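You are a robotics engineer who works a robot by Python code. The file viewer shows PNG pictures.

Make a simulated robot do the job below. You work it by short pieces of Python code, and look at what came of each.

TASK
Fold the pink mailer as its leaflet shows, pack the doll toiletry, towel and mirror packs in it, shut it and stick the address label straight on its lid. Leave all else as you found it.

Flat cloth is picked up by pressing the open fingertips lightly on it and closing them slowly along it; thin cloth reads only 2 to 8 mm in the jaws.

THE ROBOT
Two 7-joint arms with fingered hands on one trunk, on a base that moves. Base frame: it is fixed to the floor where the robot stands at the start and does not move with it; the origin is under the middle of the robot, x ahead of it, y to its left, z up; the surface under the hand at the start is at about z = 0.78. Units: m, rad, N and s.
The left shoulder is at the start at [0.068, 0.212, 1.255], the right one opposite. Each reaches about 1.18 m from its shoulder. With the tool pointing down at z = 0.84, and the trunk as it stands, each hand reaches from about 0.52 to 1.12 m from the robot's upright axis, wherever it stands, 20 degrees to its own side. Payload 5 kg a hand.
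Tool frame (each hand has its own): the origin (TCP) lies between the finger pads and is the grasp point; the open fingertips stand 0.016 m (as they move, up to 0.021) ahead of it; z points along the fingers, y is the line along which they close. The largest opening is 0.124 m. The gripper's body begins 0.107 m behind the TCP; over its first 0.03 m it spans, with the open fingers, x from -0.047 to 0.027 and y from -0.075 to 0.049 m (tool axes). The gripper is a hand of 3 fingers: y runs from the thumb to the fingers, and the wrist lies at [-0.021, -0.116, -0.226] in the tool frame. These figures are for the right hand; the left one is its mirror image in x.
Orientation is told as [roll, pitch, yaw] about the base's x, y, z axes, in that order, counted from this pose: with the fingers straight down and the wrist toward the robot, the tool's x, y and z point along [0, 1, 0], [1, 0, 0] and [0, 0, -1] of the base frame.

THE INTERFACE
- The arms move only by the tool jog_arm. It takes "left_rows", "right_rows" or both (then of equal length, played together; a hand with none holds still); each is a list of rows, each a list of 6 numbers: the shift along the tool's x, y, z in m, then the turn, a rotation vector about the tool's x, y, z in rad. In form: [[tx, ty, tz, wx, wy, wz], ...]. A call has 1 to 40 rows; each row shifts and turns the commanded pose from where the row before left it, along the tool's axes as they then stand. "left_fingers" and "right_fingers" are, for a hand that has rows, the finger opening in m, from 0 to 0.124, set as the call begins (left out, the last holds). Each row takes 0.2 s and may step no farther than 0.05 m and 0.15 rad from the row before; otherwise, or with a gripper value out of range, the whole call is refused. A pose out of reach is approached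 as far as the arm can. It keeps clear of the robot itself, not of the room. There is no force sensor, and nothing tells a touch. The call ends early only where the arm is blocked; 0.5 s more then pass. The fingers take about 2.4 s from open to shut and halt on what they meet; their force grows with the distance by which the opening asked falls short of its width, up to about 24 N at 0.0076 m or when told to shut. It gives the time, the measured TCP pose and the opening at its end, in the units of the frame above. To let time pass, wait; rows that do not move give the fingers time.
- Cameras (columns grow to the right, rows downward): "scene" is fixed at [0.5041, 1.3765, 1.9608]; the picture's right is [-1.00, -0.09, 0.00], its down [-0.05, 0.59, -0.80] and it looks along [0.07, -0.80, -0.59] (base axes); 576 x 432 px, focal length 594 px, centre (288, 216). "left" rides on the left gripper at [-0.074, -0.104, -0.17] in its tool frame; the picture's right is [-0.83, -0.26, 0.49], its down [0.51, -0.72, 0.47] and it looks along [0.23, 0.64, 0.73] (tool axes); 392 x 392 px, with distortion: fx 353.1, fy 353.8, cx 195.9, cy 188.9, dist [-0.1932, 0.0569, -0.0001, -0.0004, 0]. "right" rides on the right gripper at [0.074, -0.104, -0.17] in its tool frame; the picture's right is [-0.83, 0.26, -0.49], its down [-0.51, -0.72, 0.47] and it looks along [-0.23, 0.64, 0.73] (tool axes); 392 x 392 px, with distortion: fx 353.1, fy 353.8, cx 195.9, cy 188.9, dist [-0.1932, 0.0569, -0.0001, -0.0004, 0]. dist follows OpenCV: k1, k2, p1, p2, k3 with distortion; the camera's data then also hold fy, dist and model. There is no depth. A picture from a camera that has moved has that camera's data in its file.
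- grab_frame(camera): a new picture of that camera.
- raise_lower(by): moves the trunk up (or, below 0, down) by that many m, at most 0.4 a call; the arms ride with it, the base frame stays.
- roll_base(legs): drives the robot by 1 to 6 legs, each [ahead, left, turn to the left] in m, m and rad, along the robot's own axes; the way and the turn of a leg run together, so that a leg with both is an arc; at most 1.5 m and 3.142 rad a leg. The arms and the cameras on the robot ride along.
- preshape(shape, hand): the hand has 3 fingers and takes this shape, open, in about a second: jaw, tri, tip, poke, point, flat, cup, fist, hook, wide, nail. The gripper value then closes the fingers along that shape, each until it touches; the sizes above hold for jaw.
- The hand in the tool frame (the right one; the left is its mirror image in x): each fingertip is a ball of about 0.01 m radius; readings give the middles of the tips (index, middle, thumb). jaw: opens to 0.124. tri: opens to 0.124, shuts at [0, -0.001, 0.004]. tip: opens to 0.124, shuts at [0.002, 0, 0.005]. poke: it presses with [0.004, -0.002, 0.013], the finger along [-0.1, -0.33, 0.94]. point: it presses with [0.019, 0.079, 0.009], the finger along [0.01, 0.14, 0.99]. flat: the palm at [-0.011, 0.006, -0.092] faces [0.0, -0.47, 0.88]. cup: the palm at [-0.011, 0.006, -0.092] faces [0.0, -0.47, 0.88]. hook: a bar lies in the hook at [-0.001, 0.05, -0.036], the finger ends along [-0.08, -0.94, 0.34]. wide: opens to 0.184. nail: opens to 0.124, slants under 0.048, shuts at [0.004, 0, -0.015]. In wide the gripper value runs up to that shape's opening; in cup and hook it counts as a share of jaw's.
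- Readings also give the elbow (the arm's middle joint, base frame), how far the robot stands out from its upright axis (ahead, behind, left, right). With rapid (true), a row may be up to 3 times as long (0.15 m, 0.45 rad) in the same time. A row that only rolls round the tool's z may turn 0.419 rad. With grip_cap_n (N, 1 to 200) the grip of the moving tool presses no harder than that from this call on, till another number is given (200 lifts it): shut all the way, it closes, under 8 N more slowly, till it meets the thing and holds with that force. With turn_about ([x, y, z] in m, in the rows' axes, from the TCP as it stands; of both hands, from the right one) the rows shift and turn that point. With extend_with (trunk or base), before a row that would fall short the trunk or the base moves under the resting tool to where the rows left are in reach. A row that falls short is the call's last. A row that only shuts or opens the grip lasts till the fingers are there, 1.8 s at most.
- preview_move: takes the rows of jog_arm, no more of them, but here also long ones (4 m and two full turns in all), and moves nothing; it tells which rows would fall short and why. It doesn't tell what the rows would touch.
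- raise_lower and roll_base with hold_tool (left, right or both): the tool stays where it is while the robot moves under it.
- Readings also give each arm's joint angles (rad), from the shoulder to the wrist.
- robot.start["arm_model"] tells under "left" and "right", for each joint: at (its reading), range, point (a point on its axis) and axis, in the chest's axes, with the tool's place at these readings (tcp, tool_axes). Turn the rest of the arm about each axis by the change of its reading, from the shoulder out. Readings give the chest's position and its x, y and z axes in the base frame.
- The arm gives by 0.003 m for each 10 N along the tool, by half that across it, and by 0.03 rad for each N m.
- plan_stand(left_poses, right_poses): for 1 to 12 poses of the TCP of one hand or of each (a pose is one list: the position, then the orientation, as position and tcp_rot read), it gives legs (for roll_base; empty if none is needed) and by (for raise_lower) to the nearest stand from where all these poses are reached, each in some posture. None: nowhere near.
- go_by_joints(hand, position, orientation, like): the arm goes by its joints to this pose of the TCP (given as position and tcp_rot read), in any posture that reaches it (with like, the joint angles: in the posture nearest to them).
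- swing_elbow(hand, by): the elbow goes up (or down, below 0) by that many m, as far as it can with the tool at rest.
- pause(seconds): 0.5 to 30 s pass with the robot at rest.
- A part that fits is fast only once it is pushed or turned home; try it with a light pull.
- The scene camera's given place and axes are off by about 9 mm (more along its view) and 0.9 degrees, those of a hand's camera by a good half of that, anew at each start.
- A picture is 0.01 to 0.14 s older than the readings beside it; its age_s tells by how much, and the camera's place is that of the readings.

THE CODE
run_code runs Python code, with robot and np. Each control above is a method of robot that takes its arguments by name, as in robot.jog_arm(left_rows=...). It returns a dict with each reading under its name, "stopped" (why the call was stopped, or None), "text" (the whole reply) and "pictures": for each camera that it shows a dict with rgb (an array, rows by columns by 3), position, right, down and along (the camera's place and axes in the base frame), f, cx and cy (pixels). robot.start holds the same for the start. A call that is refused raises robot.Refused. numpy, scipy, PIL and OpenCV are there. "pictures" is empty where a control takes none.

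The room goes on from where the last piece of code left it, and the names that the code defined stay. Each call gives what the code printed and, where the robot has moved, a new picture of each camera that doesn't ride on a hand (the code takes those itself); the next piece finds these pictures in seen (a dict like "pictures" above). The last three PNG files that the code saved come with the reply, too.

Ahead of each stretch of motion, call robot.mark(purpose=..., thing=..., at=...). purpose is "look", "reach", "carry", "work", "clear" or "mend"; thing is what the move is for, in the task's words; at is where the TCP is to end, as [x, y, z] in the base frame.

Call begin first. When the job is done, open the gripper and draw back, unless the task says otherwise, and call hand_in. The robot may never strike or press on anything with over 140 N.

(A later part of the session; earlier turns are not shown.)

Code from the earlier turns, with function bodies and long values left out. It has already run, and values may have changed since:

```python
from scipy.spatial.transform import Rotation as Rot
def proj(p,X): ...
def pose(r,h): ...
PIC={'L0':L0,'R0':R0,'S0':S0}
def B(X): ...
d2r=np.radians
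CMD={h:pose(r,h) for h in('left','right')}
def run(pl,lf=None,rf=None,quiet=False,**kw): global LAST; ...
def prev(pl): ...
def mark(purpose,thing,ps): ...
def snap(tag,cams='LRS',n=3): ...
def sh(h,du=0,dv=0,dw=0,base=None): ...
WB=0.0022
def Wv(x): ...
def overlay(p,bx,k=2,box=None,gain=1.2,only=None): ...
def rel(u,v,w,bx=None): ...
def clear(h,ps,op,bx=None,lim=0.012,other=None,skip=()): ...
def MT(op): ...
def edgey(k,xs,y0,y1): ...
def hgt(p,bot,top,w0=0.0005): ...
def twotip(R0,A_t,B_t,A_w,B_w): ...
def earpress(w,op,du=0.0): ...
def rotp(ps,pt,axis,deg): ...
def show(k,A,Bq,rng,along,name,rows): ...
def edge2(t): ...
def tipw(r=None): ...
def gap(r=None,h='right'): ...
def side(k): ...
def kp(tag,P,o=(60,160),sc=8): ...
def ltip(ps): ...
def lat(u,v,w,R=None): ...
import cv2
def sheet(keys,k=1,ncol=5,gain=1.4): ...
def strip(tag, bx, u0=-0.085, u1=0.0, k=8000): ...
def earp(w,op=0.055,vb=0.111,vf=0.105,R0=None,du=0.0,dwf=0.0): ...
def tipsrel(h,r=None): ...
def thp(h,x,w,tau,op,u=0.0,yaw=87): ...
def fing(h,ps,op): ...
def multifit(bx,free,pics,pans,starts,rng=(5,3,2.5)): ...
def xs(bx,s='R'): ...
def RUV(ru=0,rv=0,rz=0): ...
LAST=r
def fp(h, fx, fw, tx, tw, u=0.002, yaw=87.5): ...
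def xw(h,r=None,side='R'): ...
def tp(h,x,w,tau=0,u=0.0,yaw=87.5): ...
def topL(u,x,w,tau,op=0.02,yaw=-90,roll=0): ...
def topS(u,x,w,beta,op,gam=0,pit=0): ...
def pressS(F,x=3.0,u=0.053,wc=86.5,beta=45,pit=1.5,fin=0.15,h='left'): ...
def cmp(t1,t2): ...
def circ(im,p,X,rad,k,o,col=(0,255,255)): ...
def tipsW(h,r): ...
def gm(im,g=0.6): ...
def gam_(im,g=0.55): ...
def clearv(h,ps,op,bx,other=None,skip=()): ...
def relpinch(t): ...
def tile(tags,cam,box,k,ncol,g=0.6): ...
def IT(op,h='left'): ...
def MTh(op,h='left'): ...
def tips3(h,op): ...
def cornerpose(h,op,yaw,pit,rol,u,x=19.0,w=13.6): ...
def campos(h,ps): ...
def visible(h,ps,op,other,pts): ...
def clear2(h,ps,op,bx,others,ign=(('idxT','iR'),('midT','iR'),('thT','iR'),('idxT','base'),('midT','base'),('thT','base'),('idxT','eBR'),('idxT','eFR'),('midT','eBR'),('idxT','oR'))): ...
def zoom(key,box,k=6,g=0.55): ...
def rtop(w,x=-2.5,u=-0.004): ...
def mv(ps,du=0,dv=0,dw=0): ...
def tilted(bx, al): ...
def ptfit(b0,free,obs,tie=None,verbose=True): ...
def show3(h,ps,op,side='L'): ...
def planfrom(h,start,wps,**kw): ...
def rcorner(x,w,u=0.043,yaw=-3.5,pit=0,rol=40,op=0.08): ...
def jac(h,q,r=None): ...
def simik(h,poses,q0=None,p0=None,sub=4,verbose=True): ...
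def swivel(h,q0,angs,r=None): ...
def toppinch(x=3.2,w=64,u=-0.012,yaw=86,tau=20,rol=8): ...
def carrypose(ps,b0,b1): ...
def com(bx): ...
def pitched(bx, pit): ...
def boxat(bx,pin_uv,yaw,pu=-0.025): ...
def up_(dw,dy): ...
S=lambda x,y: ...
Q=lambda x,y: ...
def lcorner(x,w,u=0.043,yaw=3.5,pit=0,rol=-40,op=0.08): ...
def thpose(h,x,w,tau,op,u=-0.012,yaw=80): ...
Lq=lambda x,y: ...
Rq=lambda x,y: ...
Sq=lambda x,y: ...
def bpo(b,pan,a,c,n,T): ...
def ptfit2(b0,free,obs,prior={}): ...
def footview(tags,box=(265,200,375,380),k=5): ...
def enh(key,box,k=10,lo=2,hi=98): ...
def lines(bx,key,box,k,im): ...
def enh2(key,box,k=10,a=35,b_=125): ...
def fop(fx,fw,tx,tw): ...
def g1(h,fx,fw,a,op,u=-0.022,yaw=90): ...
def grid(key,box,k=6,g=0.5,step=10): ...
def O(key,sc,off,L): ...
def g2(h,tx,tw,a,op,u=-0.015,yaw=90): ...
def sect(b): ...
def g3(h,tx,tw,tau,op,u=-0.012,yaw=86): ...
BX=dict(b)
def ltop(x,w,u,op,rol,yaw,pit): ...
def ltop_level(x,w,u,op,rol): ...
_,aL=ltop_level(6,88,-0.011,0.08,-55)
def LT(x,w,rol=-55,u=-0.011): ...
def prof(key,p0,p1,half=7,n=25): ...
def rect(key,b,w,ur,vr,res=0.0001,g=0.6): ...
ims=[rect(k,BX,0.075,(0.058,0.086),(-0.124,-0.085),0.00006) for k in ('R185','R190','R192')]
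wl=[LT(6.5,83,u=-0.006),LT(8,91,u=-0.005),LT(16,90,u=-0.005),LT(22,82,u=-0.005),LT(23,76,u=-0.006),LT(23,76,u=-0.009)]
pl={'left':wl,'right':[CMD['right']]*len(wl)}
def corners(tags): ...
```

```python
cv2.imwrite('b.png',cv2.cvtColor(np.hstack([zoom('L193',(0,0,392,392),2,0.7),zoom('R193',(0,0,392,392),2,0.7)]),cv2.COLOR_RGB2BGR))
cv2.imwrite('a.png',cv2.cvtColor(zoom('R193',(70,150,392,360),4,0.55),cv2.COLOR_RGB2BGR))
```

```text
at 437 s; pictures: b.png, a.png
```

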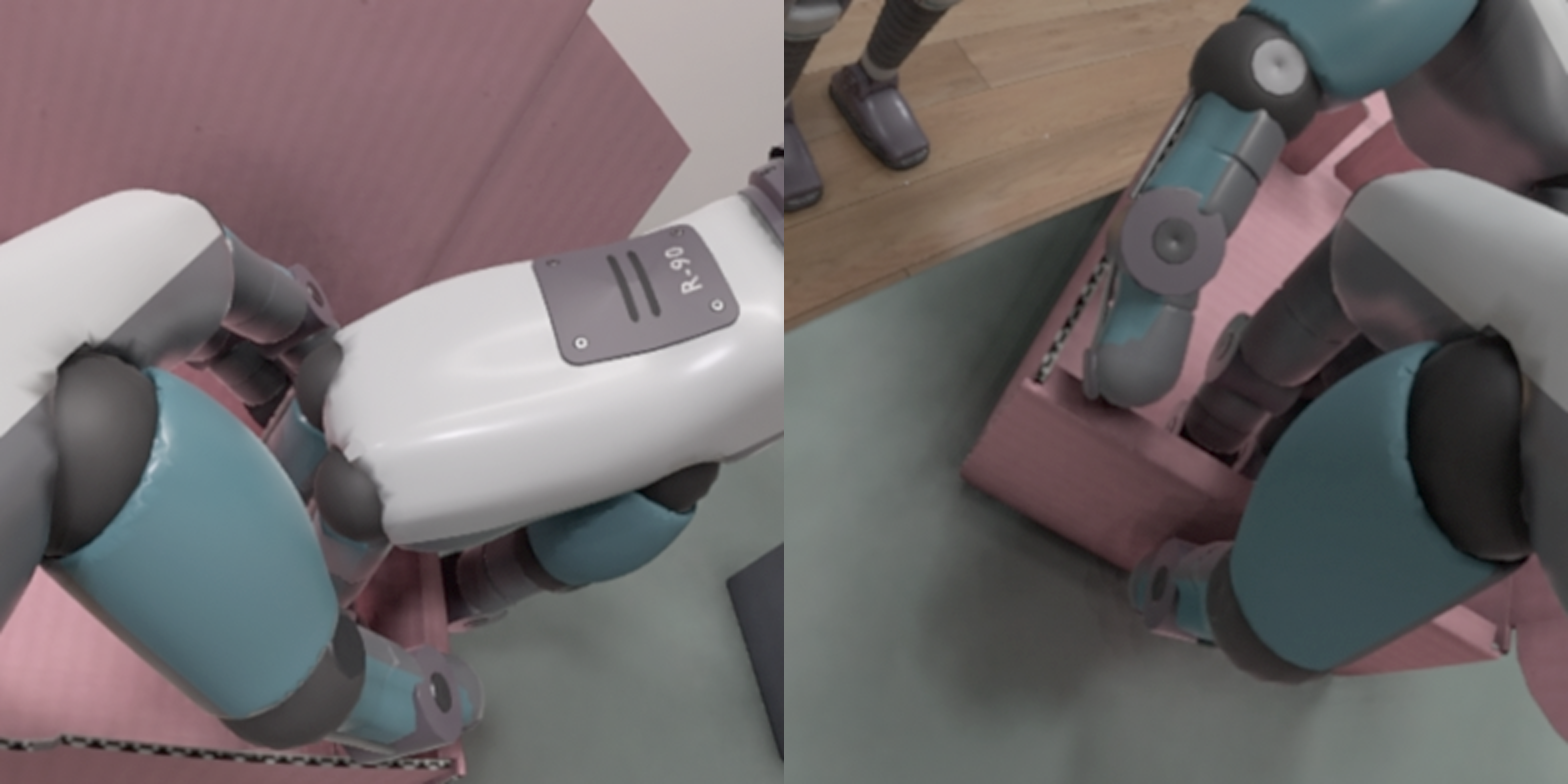

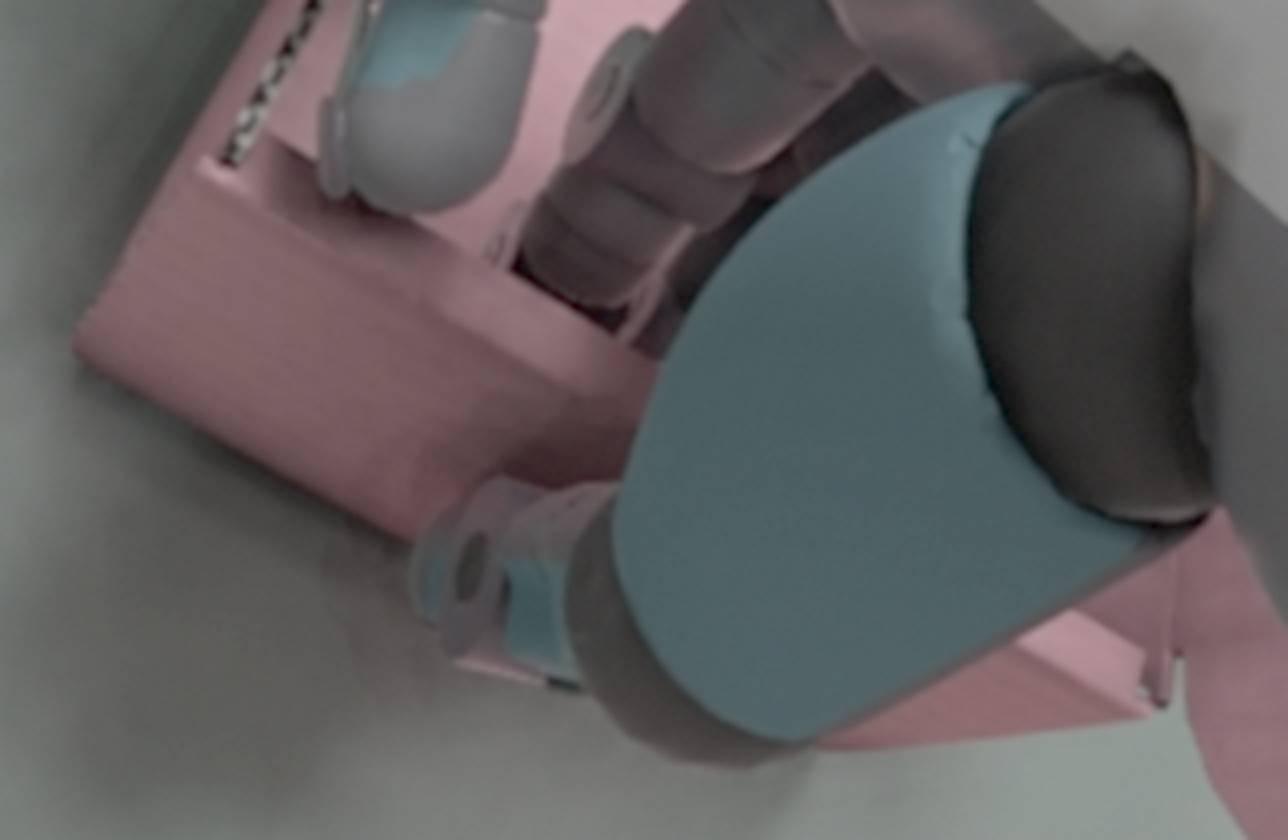

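```python
ob=O('R193',4,(0,0,70,150),[('oR',-0.0775,-0.116,-1,74,350),('oR',-0.0775,-0.1885,-1,197,170),('oR',0.0775,-0.1885,-1,1150,712)])
b1=ptfit2(BX,['u','v','yaw','oR'],ob,prior={'oR':(90.5,0.5)})
ob0=O('R192',4,(0,0,70,170),[('oR',-0.0775,-0.116,-1,58,318),('oR',-0.0775,-0.1885,-1,176,163),('oR',0.0775,-0.1885,-1,1150,592)])
b0=ptfit2(BX,['u','v','yaw','oR'],ob0,prior={'oR':(90.5,0.5)})
def corners2(L):
    a=[rect('R'+t,b,0.0758,(-0.086,-0.058),(-0.124,-0.095),0.00006) for t,b in L]
    b=[rect('R'+t,b,0.075,(0.058,0.086),(-0.124,-0.095),0.00006) for t,b in L]
    cv2.imwrite('a.png',cv2.cvtColor(np.vstack([np.hstack(a),np.hstack(b)]),cv2.COLOR_RGB2BGR))
corners2([('190',b0),('192',b0),('193',b1)])
cv2.imwrite('b.png',cv2.cvtColor(np.hstack([zoom('L193',(130,340,250,392),10,0.5)]),cv2.COLOR_RGB2BGR))
```

```text
{'u': np.float64(0.501), 'v': np.float64(-1.169), 'yaw': np.float64(217.3459), 'oR': np.float64(105.9855)} [[0.7, -0.6], [-50.5, 46.7], [-0.3, 0.1]]
{'u': np.float64(0.307), 'v': np.float64(-1.292), 'yaw': np.float64(205.6945), 'oR': np.float64(109.9572)} [[44.4, -44.8], [-0.8, 1.4], [-53.1, 5.5]]
at 437 s; pictures: a.png, b.png
```

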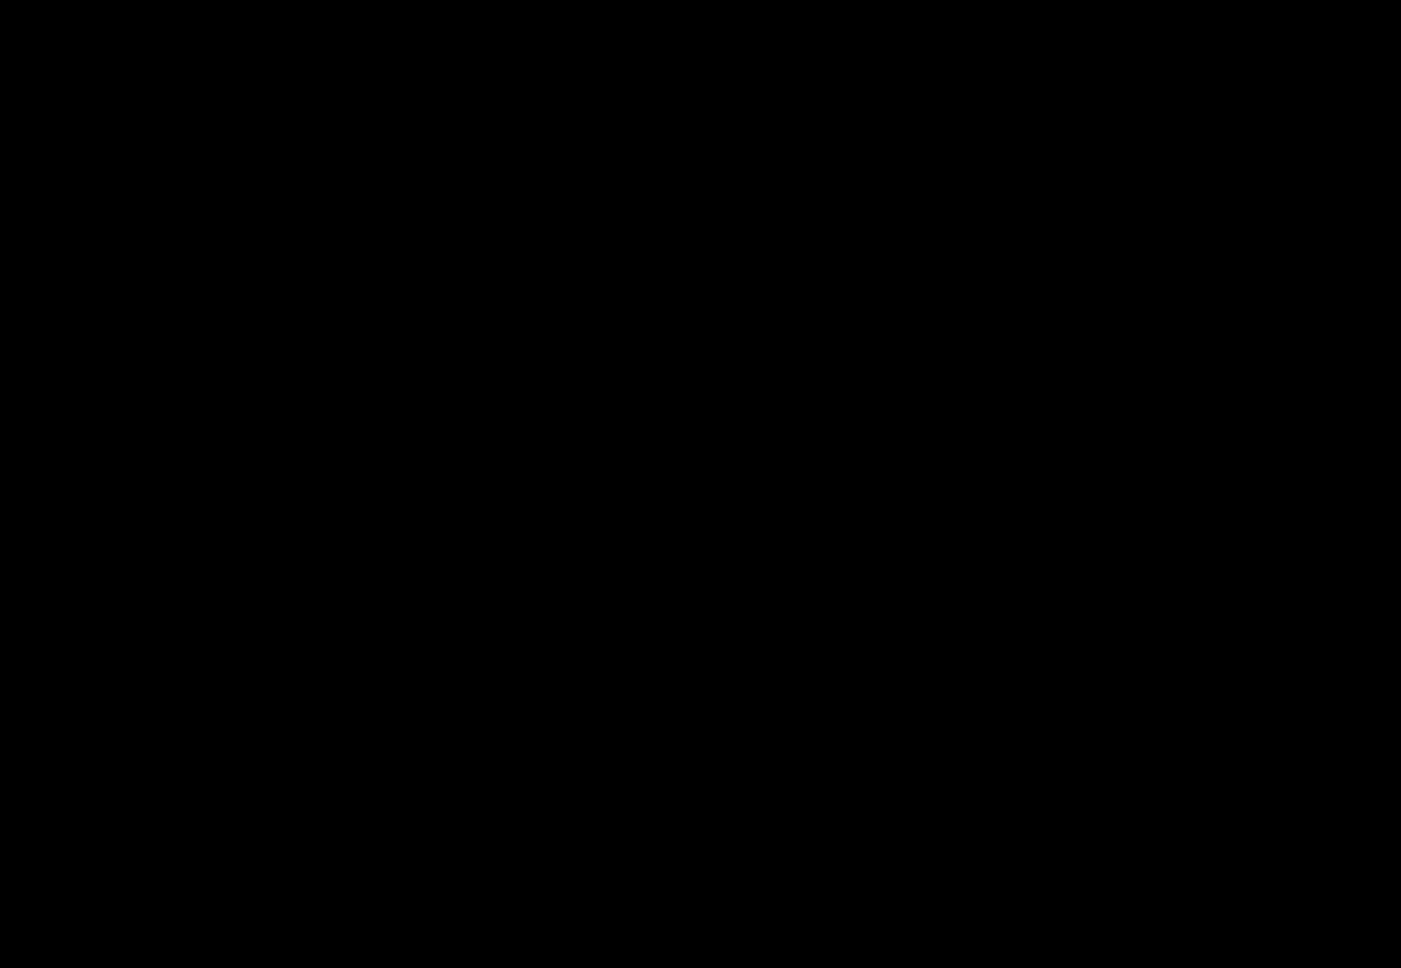

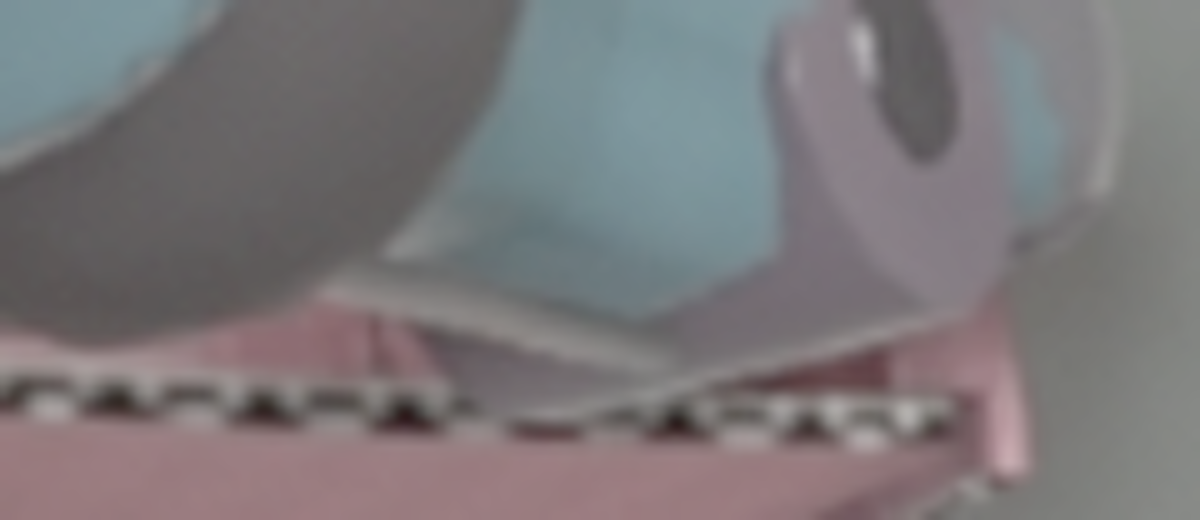

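```python
ob=O('R193',4,(0,0,70,150),[('oR',-0.0775,-0.116,-0.0013,74,350),('oR',-0.0775,-0.1895,-0.0013,197,170),('oR',0.0775,-0.1895,-0.0013,1150,712)])
b1=ptfit2(BX,['u','v','yaw','oR'],ob,prior={'oR':(90.5,0.5)})
ob0=O('R192',4,(0,0,70,170),[('oR',-0.0775,-0.116,-0.0013,58,318),('oR',-0.0775,-0.1895,-0.0013,176,163),('oR',0.0775,-0.1895,-0.0013,1150,592)])
b0=ptfit2(BX,['u','v','yaw','oR'],ob0,prior={'oR':(90.5,0.5)})
corners2([('190',b0),('192',b0),('193',b1)])
```

```text
{'u': np.float64(-0.1103), 'v': np.float64(-0.0366), 'yaw': np.float64(27.2093), 'oR': np.float64(90.1426)} [[-1.6, 0.2], [0.2, -0.4], [2.7, 0.1]]
{'u': np.float64(-0.1186), 'v': np.float64(-0.0413), 'yaw': np.float64(32.8695), 'oR': np.float64(89.8792)} [[-1.4, 0.5], [0.2, -0.6], [2.5, 0.0]]
at 437 s; pictures: a.png
```

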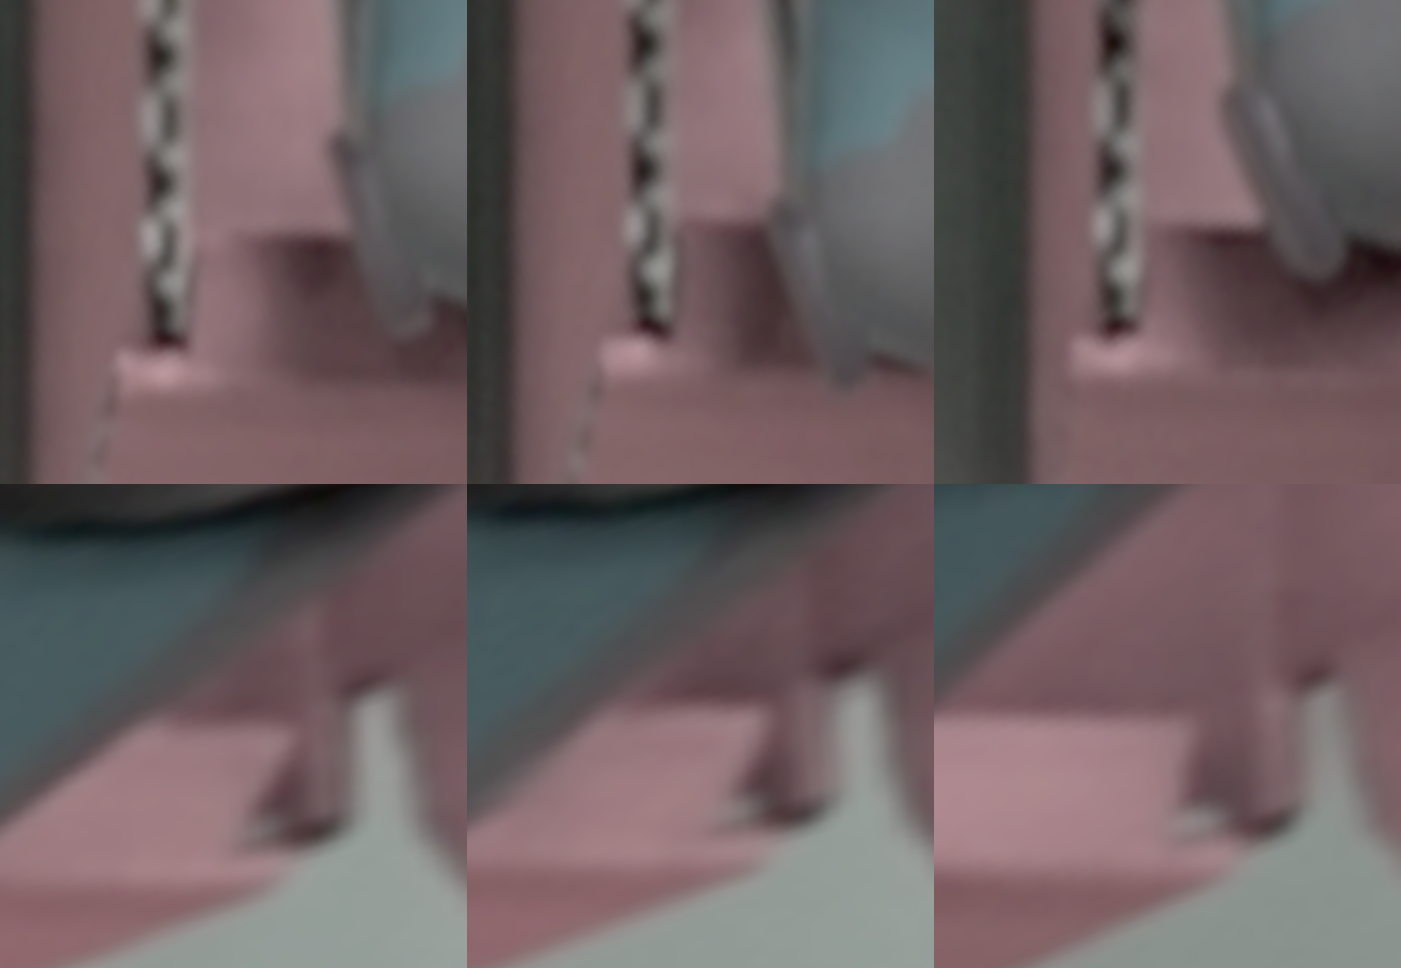

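```python
wl=[LT(22,73,u=-0.009),LT(21,70,u=-0.009),LT(21,70,u=-0.009)]
pl={'left':wl,'right':[CMD['right']]*len(wl)}
mark('work','pink mailer: press the right tabs home',wl[-1])
r=run(pl)
BXold=dict(BX); BX.update(b1); BX['bR']=80; BX['iR']=100
print(gap(), xw('left'), xw('right'))
snap('194')
corners2([('192',b0),('193',b1),('194',b1)])
```

```text
t 437.9 stopped None
left [-0.076  -0.1222  0.0818] [ 36.    5.8 -56.3] err mm [ 0.6 -0.3 13.2] deg 2.4 open 0.0787 elbow [-0.41  0.39  0.15] q [1.232, 0.0, -1.276, 1.532, -0.168, -1.239, 2.416]
   tips [[-0.0305, -0.1012, 0.0806], [-0.0394, -0.0896, 0.0604], [-0.1141, -0.1557, 0.0885]]
right [-0.0697 -0.1424  0.0382] [117.5   7.   -0.1] err mm [-2.6  1.7  0.2] deg 0.2 open 0.0079 elbow [-0.36 -0.27  0.54] q [-0.881, 2.491, 0.539, 1.211, -0.365, 1.086, 1.0]
   tips [[-0.0829, -0.136, 0.0313], [-0.0609, -0.1239, 0.0327], [-0.0627, -0.1563, 0.0368]]
EXTRA ["left joints allow a turn about the tool's z of: [3.84, -1.745]", "right joints allow a turn about the tool's z of: [1.92, -3.142]"]
0.0068 [[41.5, 22.0, 80.6], [38.8, 36.4, 60.4], [-57.9, 11.8, 88.5]] [[-21.1, 15.1, 31.3], [4.0, 15.8, 32.7], [-12.4, -12.2, 36.8]]
at 438 s; pictures: scene, a.png
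```

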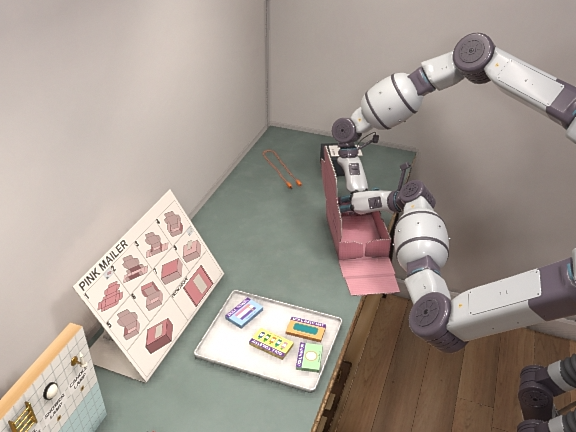

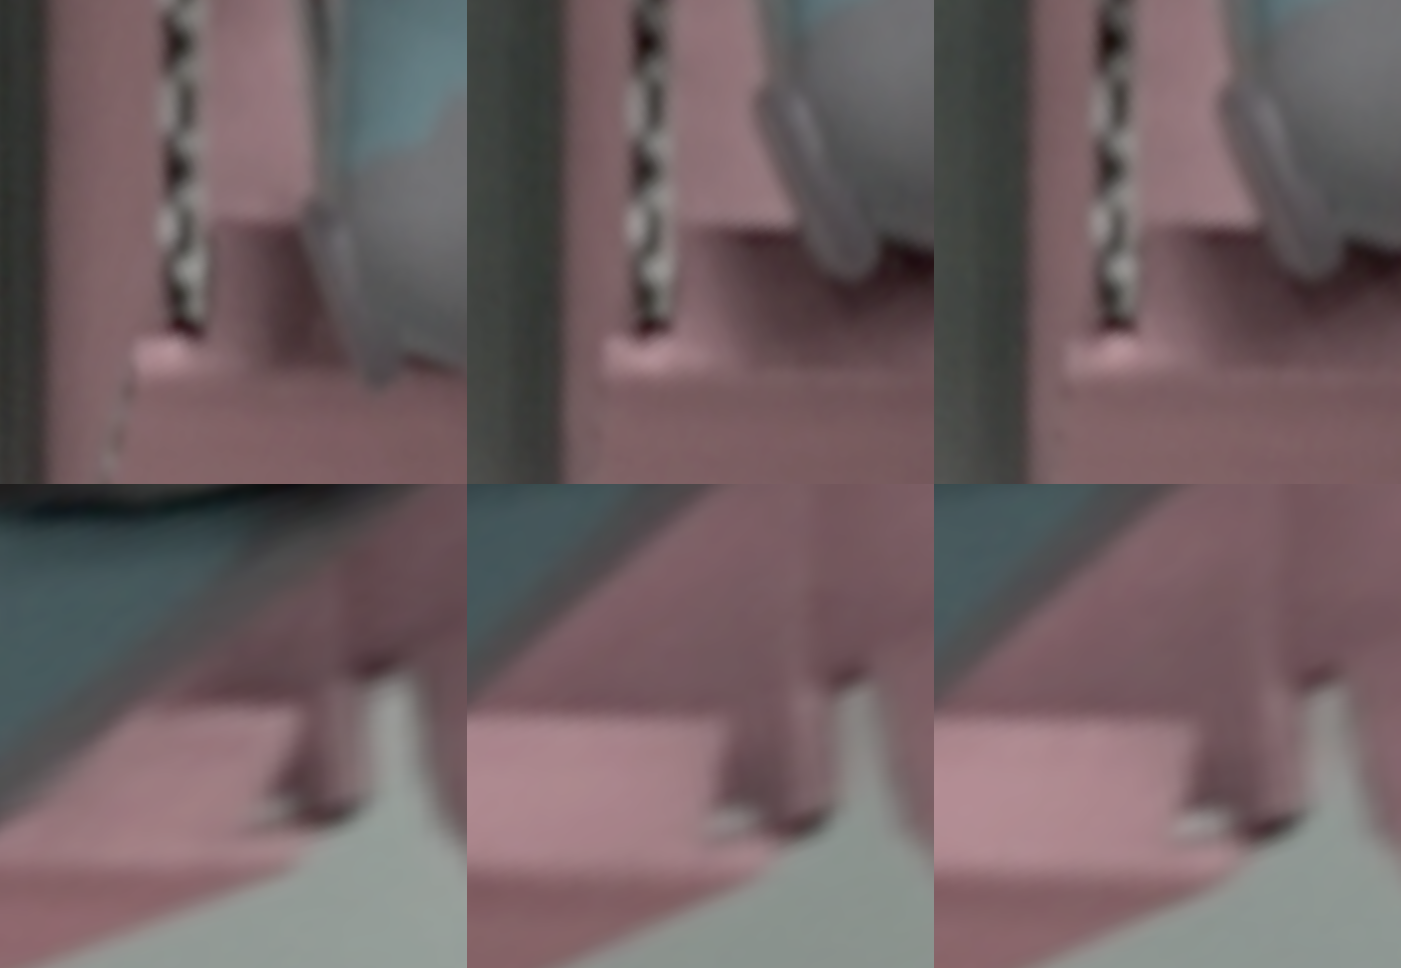

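```python
R0=CMD['right']
up=[sh(R0,[0,0,-d]) if False else (R0[0]+np.array([0,0,d]),R0[1]) for d in (0.02,0.04,0.062)]
for p in up: print(clear('right',p,0.024,other=(pose(LAST,'left'),0.08)))
print(aL)
```

```text
idxT-iR:3 midT-eBR:5 thT-eFR:8 idxT-oR:10 mid-OTHERmidT:12
idxT-iR:3 idxT-bR:4 midT-eBR:8 idxT-oR:10 idx-OTHERth:15
idxT-bR:11 idxT-iR:11 idx-OTHERth:17
[3.405  3.8778]
at 438 s; pictures: none, as the robot has not moved
```

```python
wr=[R0,R0]+up
pl={'right':wr,'left':[CMD['left']]*len(wr)}
print('every row' in prev(pl)['text'])
mark('clear','pink mailer: let go of the right wall',wr[-1])
r=run(pl,rf=0.026,grip_cap_n=200)
print(xw('left'), xw('right'))
snap('195')
corners2([('193',b1),('194',b1),('195',b1)])
cv2.imwrite('b.png',cv2.cvtColor(np.hstack([zoom('L195',(0,0,392,392),2,0.7),zoom('R195',(0,0,392,392),2,0.7)]),cv2.COLOR_RGB2BGR))
```

```text
every row is in reach
left fingertips at the last pose, as now bent (base frame): [[0.471, -0.23, 0.849], [0.465, -0.217, 0.829], [0.376, -0.262, 0.853]]
right fingertips at the last pose, as now bent (base frame): [[0.414, -0.252, 0.873], [0.439, -0.247, 0.874], [0.429, -0.277, 0.878]]
True
t 441.3 stopped None
right [-0.0665 -0.1421  0.0991] [117.6   7.   -0.2] err mm [ 0.6  2.  -0.9] deg 0.2 open 0.0227 elbow [-0.37 -0.29  0.57] q [-0.792, 2.447, 0.583, 1.262, -0.435, 1.147, 1.08]
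   tips [[-0.0843, -0.1265, 0.0917], [-0.0623, -0.1163, 0.0908], [-0.0557, -0.1628, 0.0981]]
left [-0.0781 -0.1226  0.0817] [ 36.    5.9 -56.3] err mm [-1.4 -0.8 13.1] deg 2.5 open 0.0793 elbow [-0.41  0.39  0.15] q [1.232, -0.002, -1.274, 1.534, -0.166, -1.241, 2.414]
   tips [[-0.0325, -0.1016, 0.0805], [-0.0415, -0.09, 0.0602], [-0.116, -0.156, 0.0864]]
EXTRA ["left joints allow a turn about the tool's z of: [3.84, -1.745]", "right joints allow a turn about the tool's z of: [4.189, -5.585]"]
[[39.4, 22.6, 80.5], [36.7, 37.0, 60.2], [-59.7, 12.4, 86.4]] [[-18.0, 24.1, 91.7], [6.2, 23.1, 90.8], [-9.2, -21.2, 98.1]]
at 441 s; pictures: scene, a.png, b.png
```

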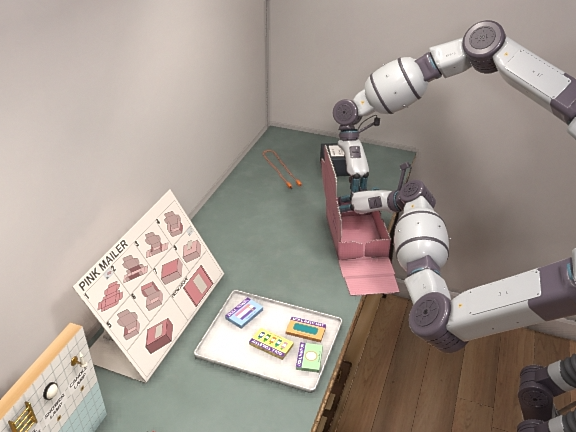

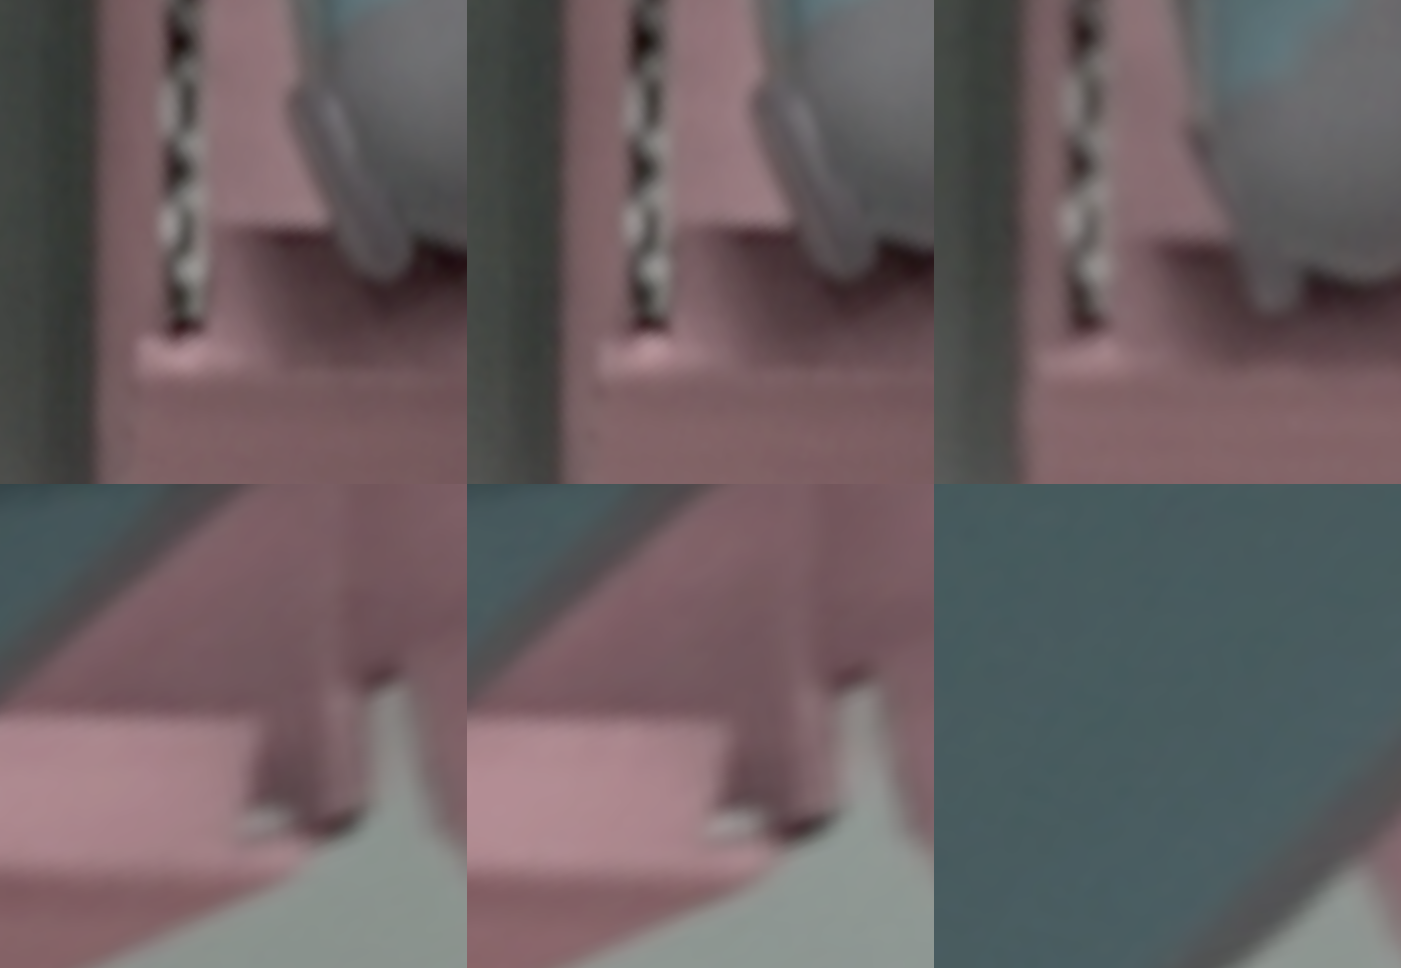

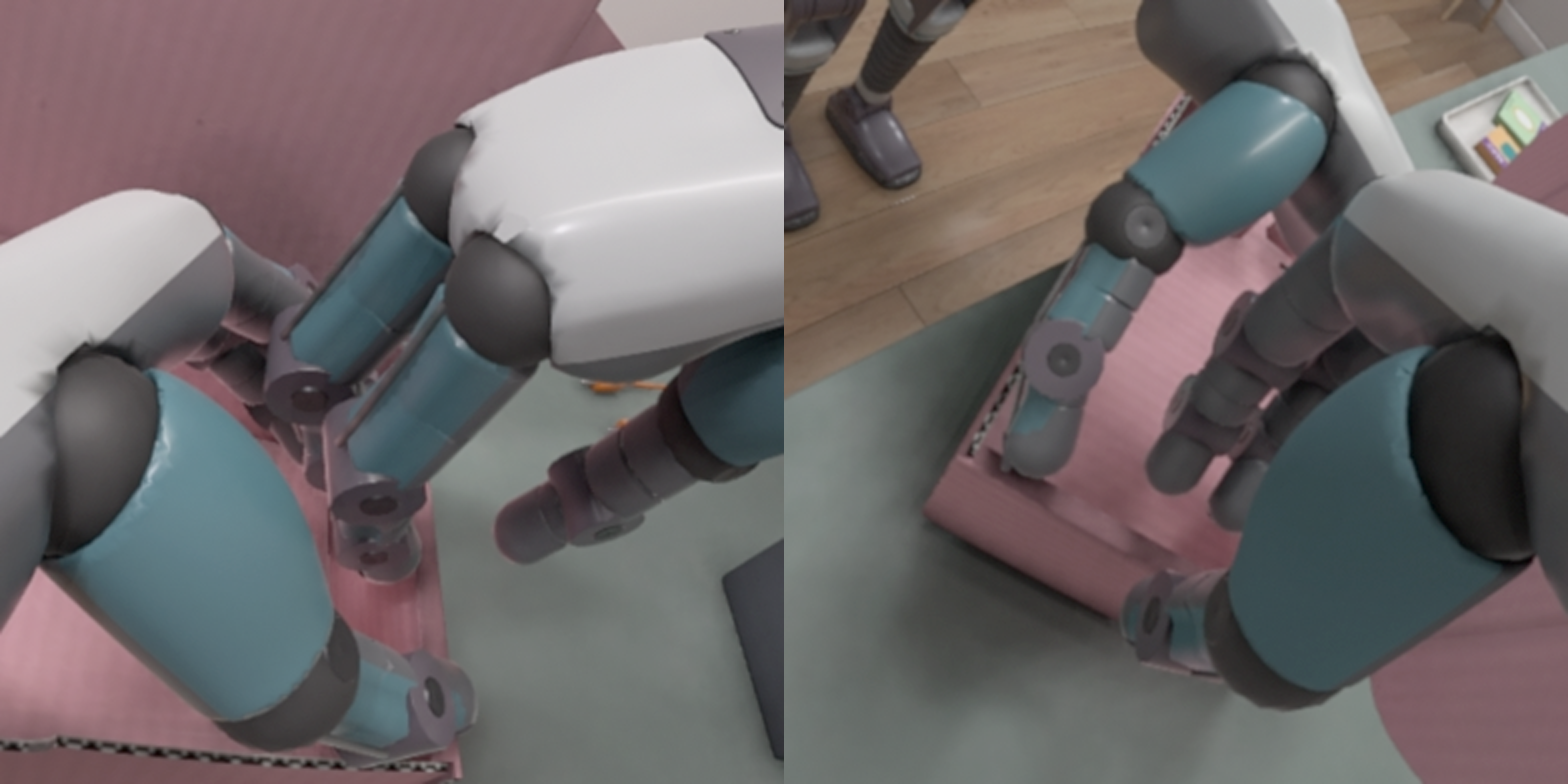

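```python
L0=CMD['left']
wl=[mv(L0,0,0,10),mv(L0,0,0,22),mv(L0,0,2,30),mv(L0,-4,20,42),mv(L0,-10,45,56),mv(L0,-16,70,68)]
for p in wl: print(clear('left',p,0.08,other=(CMD['right'],0.026)))
```

```text
thT-bR:-3 thT-iR:-3 thT-front:4 thT-eFR:4 thT-oR:4 idxT-eBR:10 idxT-OTHERmidT:19
thT-bR:6 thT-iR:6 thT-front:11 thT-oR:11 idxT-OTHERmidT:17
idxT-OTHERmidT:16
idxT-OTHERmid:11
idxT-OTHERmid:12
at 441 s; pictures: none, as the robot has not moved
```

```python
pl={'left':wl}
print('every row' in prev(pl)['text'])
mark('clear','pink mailer: let go of the right wall top',wl[-1])
r=run(pl)
snap('196')
cv2.imwrite('b.png',cv2.cvtColor(np.hstack([zoom('L196',(0,0,392,392),2,0.7),zoom('R196',(0,0,392,392),2,0.7)]),cv2.COLOR_RGB2BGR))
cv2.imwrite('a.png',cv2.cvtColor(zoom('L196',(140,200,340,392),5,0.5),cv2.COLOR_RGB2BGR))
```

```text
every row is in reach
left fingertips at the last pose, as now bent (base frame): [[0.439, -0.166, 0.917], [0.434, -0.152, 0.897], [0.345, -0.197, 0.918]]
True
t 443.0 stopped None
left [-0.125  -0.0675  0.1364] [ 35.8   3.5 -55.1] err mm [-2.1 -0.6 -0.2] deg 0.6 open 0.0781 elbow [-0.41  0.45  0.14] q [1.227, 0.11, -1.26, 1.81, -0.145, -1.417, 2.339]
   tips [[-0.0793, -0.0467, 0.137], [-0.0878, -0.0343, 0.1171], [-0.1649, -0.0988, 0.1378]]
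EXTRA ["left joints allow a turn about the tool's z of: [1.92, -1.745]"]
at 443 s; pictures: scene, b.png, a.png
```

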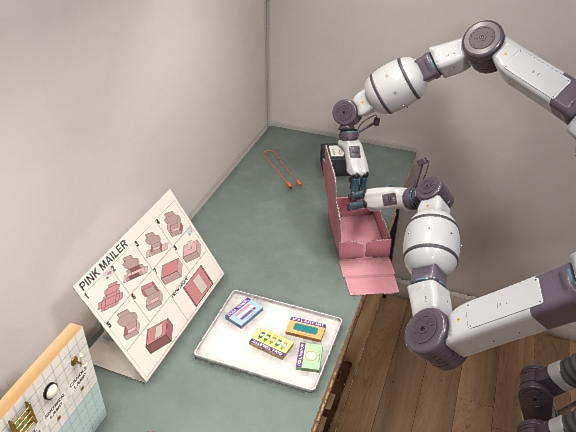

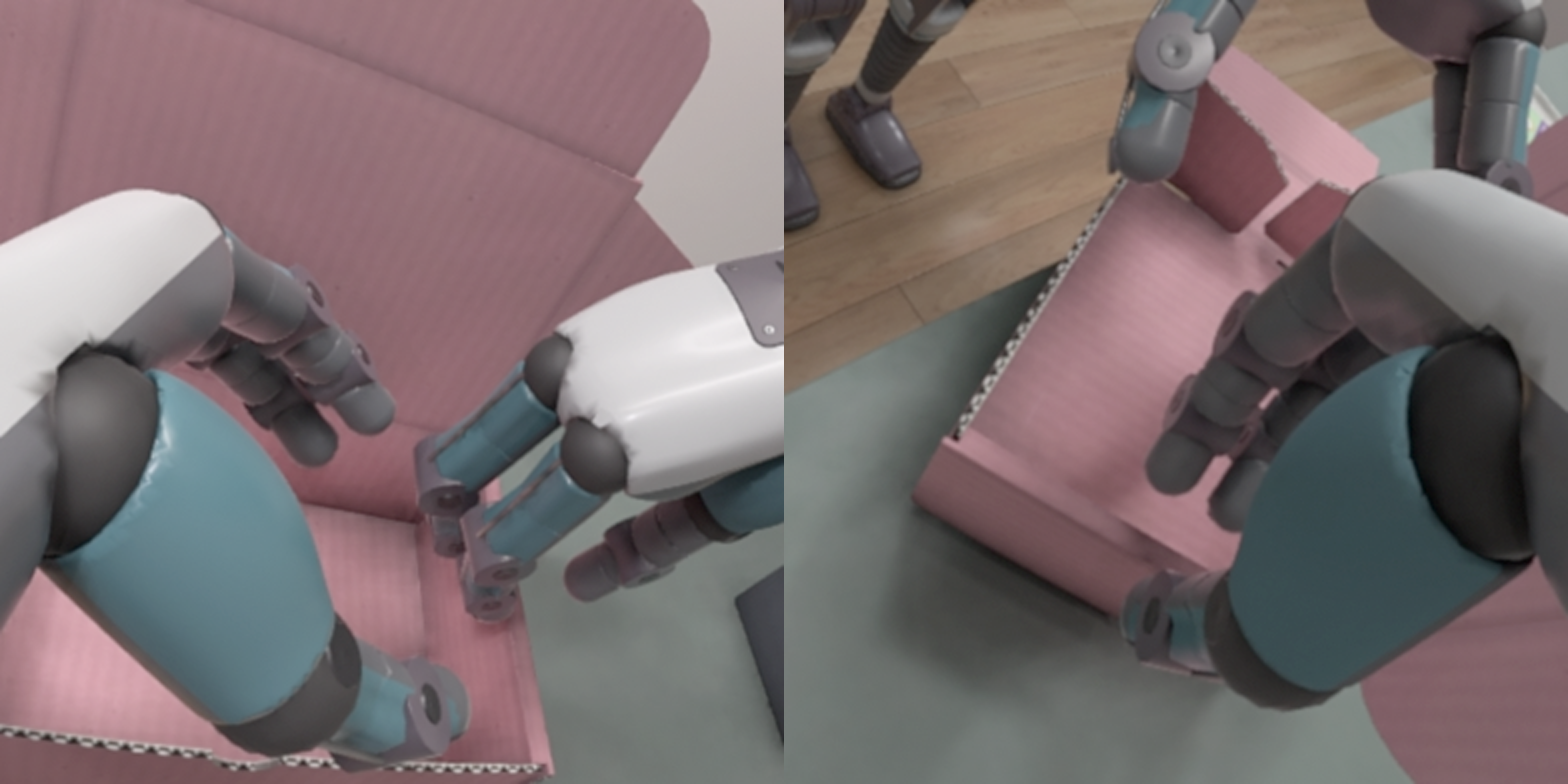

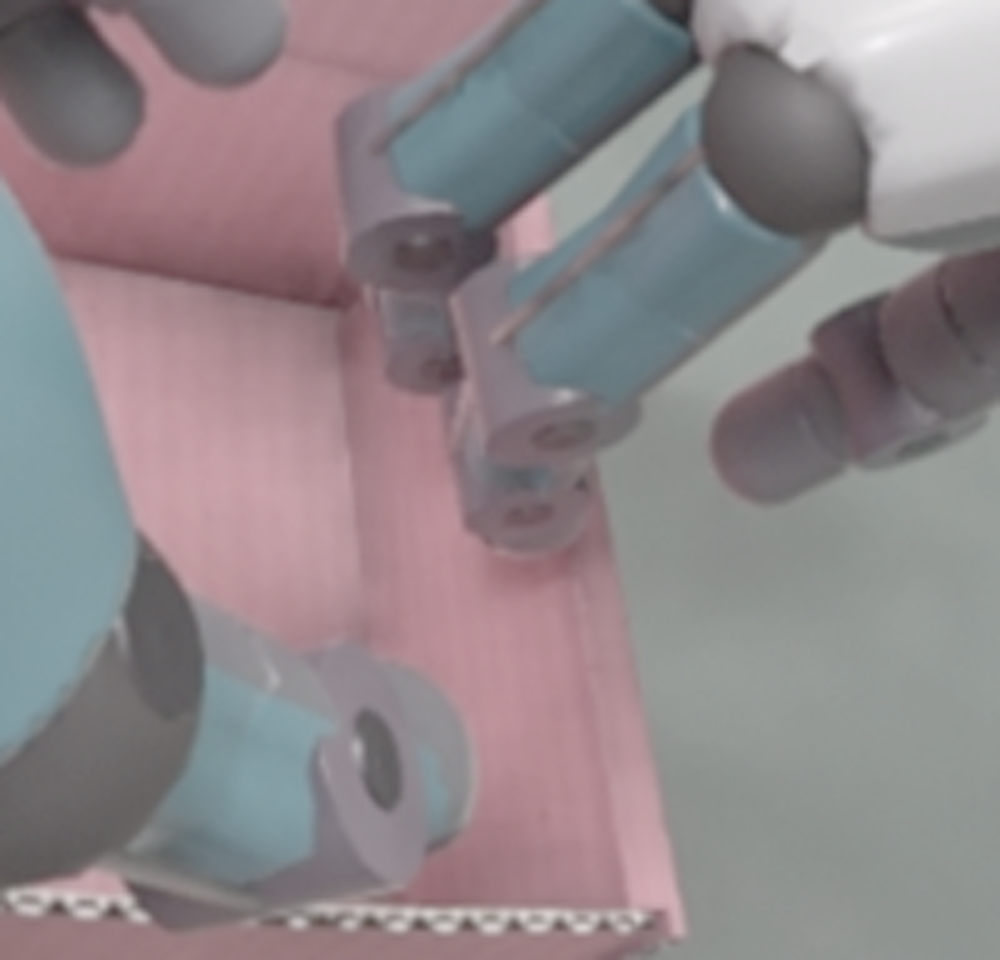

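```python
cv2.imwrite('a.png',cv2.cvtColor(np.hstack([zoom('R196',(50,10,310,270),4,0.6)]),cv2.COLOR_RGB2BGR))
cv2.imwrite('b.png',cv2.cvtColor(zoom('S196',(310,130,430,305),6,0.8),cv2.COLOR_RGB2BGR))
BX.update(front=91,back=87,bR=86,iR=94,oR=90)
cv2.imwrite('c.png',cv2.cvtColor(overlay(PIC['S196'],BX,6,box=(310,130,430,305)),cv2.COLOR_RGB2BGR))
```

```text
at 443 s; pictures: a.png, b.png, c.png
```

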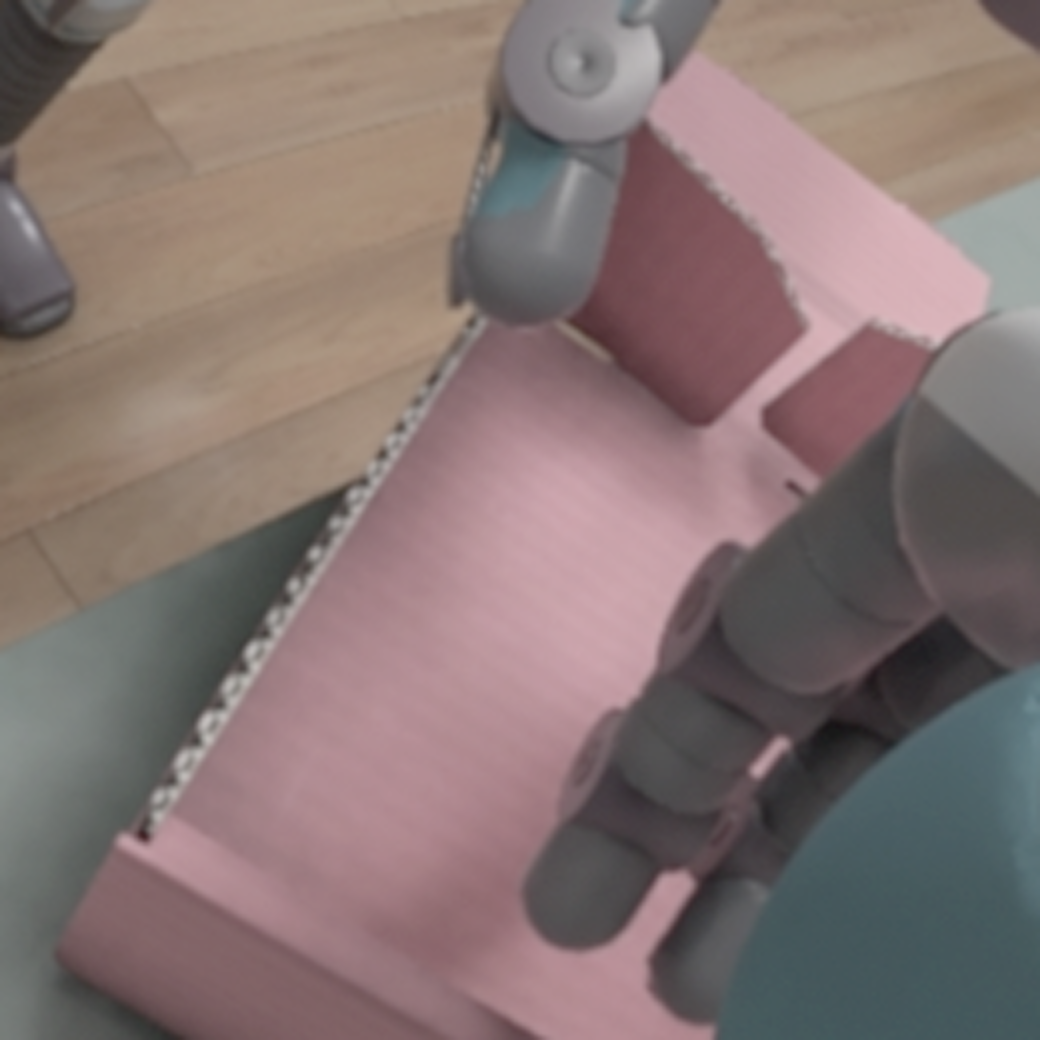

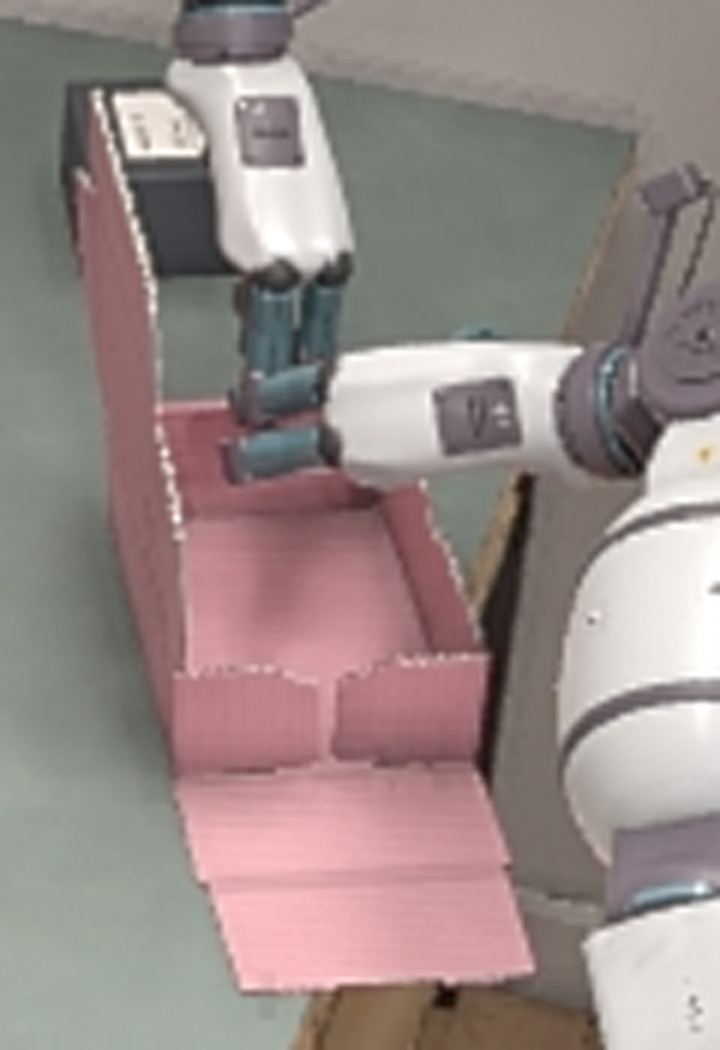

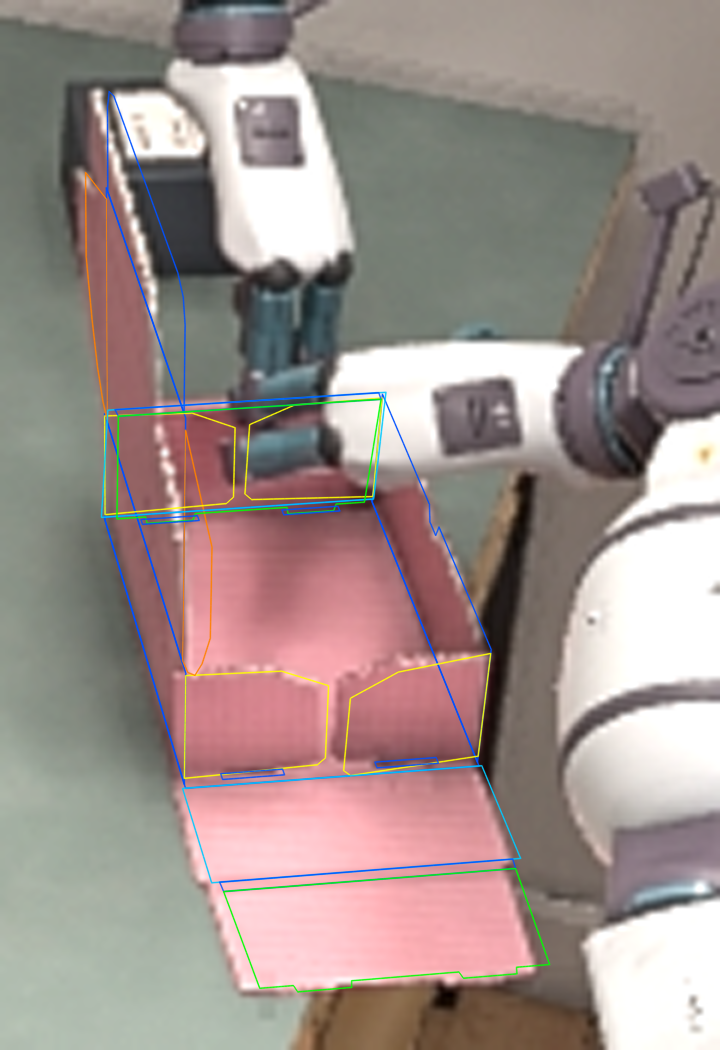

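```python
ob=O('S196',6,(0,0,310,130),[('iL',-0.0702,0.26505,0,534,970),('iL',0.0702,0.26505,0,243,987),('oL',-0.0775,0.1885,0,510,864),('oL',0.0775,0.1885,0,198,882),('front',-0.1495,0.113,0,488,655),('eFL',-0.1313,0.185,0,338,680),('eBL',0.1313,0.185,0,318,682),('back',0.1485,0.113,0,178,674),('tuck',0.359,-0.096,0,97,93)])
ob+=O('R196',4,(0,0,50,10),[('oR',-0.0775,-0.116,-0.0013,55,962),('oR',-0.0775,-0.1895,-0.0013,117,842),('eFL',-0.1313,0.185,0,807,325),('eFL',-0.082,0.183,0,705,427),('eBL',0.1313,0.185,0,868,326),('eBL',0.082,0.183,0,762,415),('iL',0.0702,0.26505,0,990,280),('iL',-0.0702,0.26505,0,695,55)])
ob+=O('L196',5,(0,0,140,200),[('oR',-0.0775,-0.1895,0,678,938),('base',0.0747,-0.1076,0.0013,340,305)])
b2=ptfit2(BX,['u','v','yaw','front','back','eFL','eBL','oL','lid'],ob,prior={'lid':(0,3),'front':(91,1),'back':(87,1)})
cv2.imwrite('c.png',cv2.cvtColor(overlay(PIC['S196'],b2,6,box=(310,130,430,305)),cv2.COLOR_RGB2BGR))
cv2.imwrite('a.png',cv2.cvtColor(np.hstack([overlay(PIC['L196'],b2,2),overlay(PIC['R196'],b2,2)]),cv2.COLOR_RGB2BGR))
```

```text
{'u': np.float64(-0.1115), 'v': np.float64(-0.0384), 'yaw': np.float64(25.2749), 'front': np.float64(90.8014), 'back': np.float64(86.7169), 'eFL': np.float64(99.9423), 'eBL': np.float64(91.8294), 'oL': np.float64(-0.1763), 'lid': np.float64(-2.7334)} [[0.6, 0.9], [0.4, 0.8], [0.8, 0.4], [0.9, 0.2], [0.5, -0.2], [0.8, -0.8], [1.1, -0.1], [0.7, -0.5], [0.2, -0.2], [-0.4, -0.5], [0.8, -0.2], [1.8, 1.4], [0.4, -0.1], [0.5, -0.6], [0.4, 2.0], [1.1, 0.4], [-1.1, -2.1], [2.2, -0.4], [0.6, 0.8]]
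at 443 s; pictures: c.png, a.png
```

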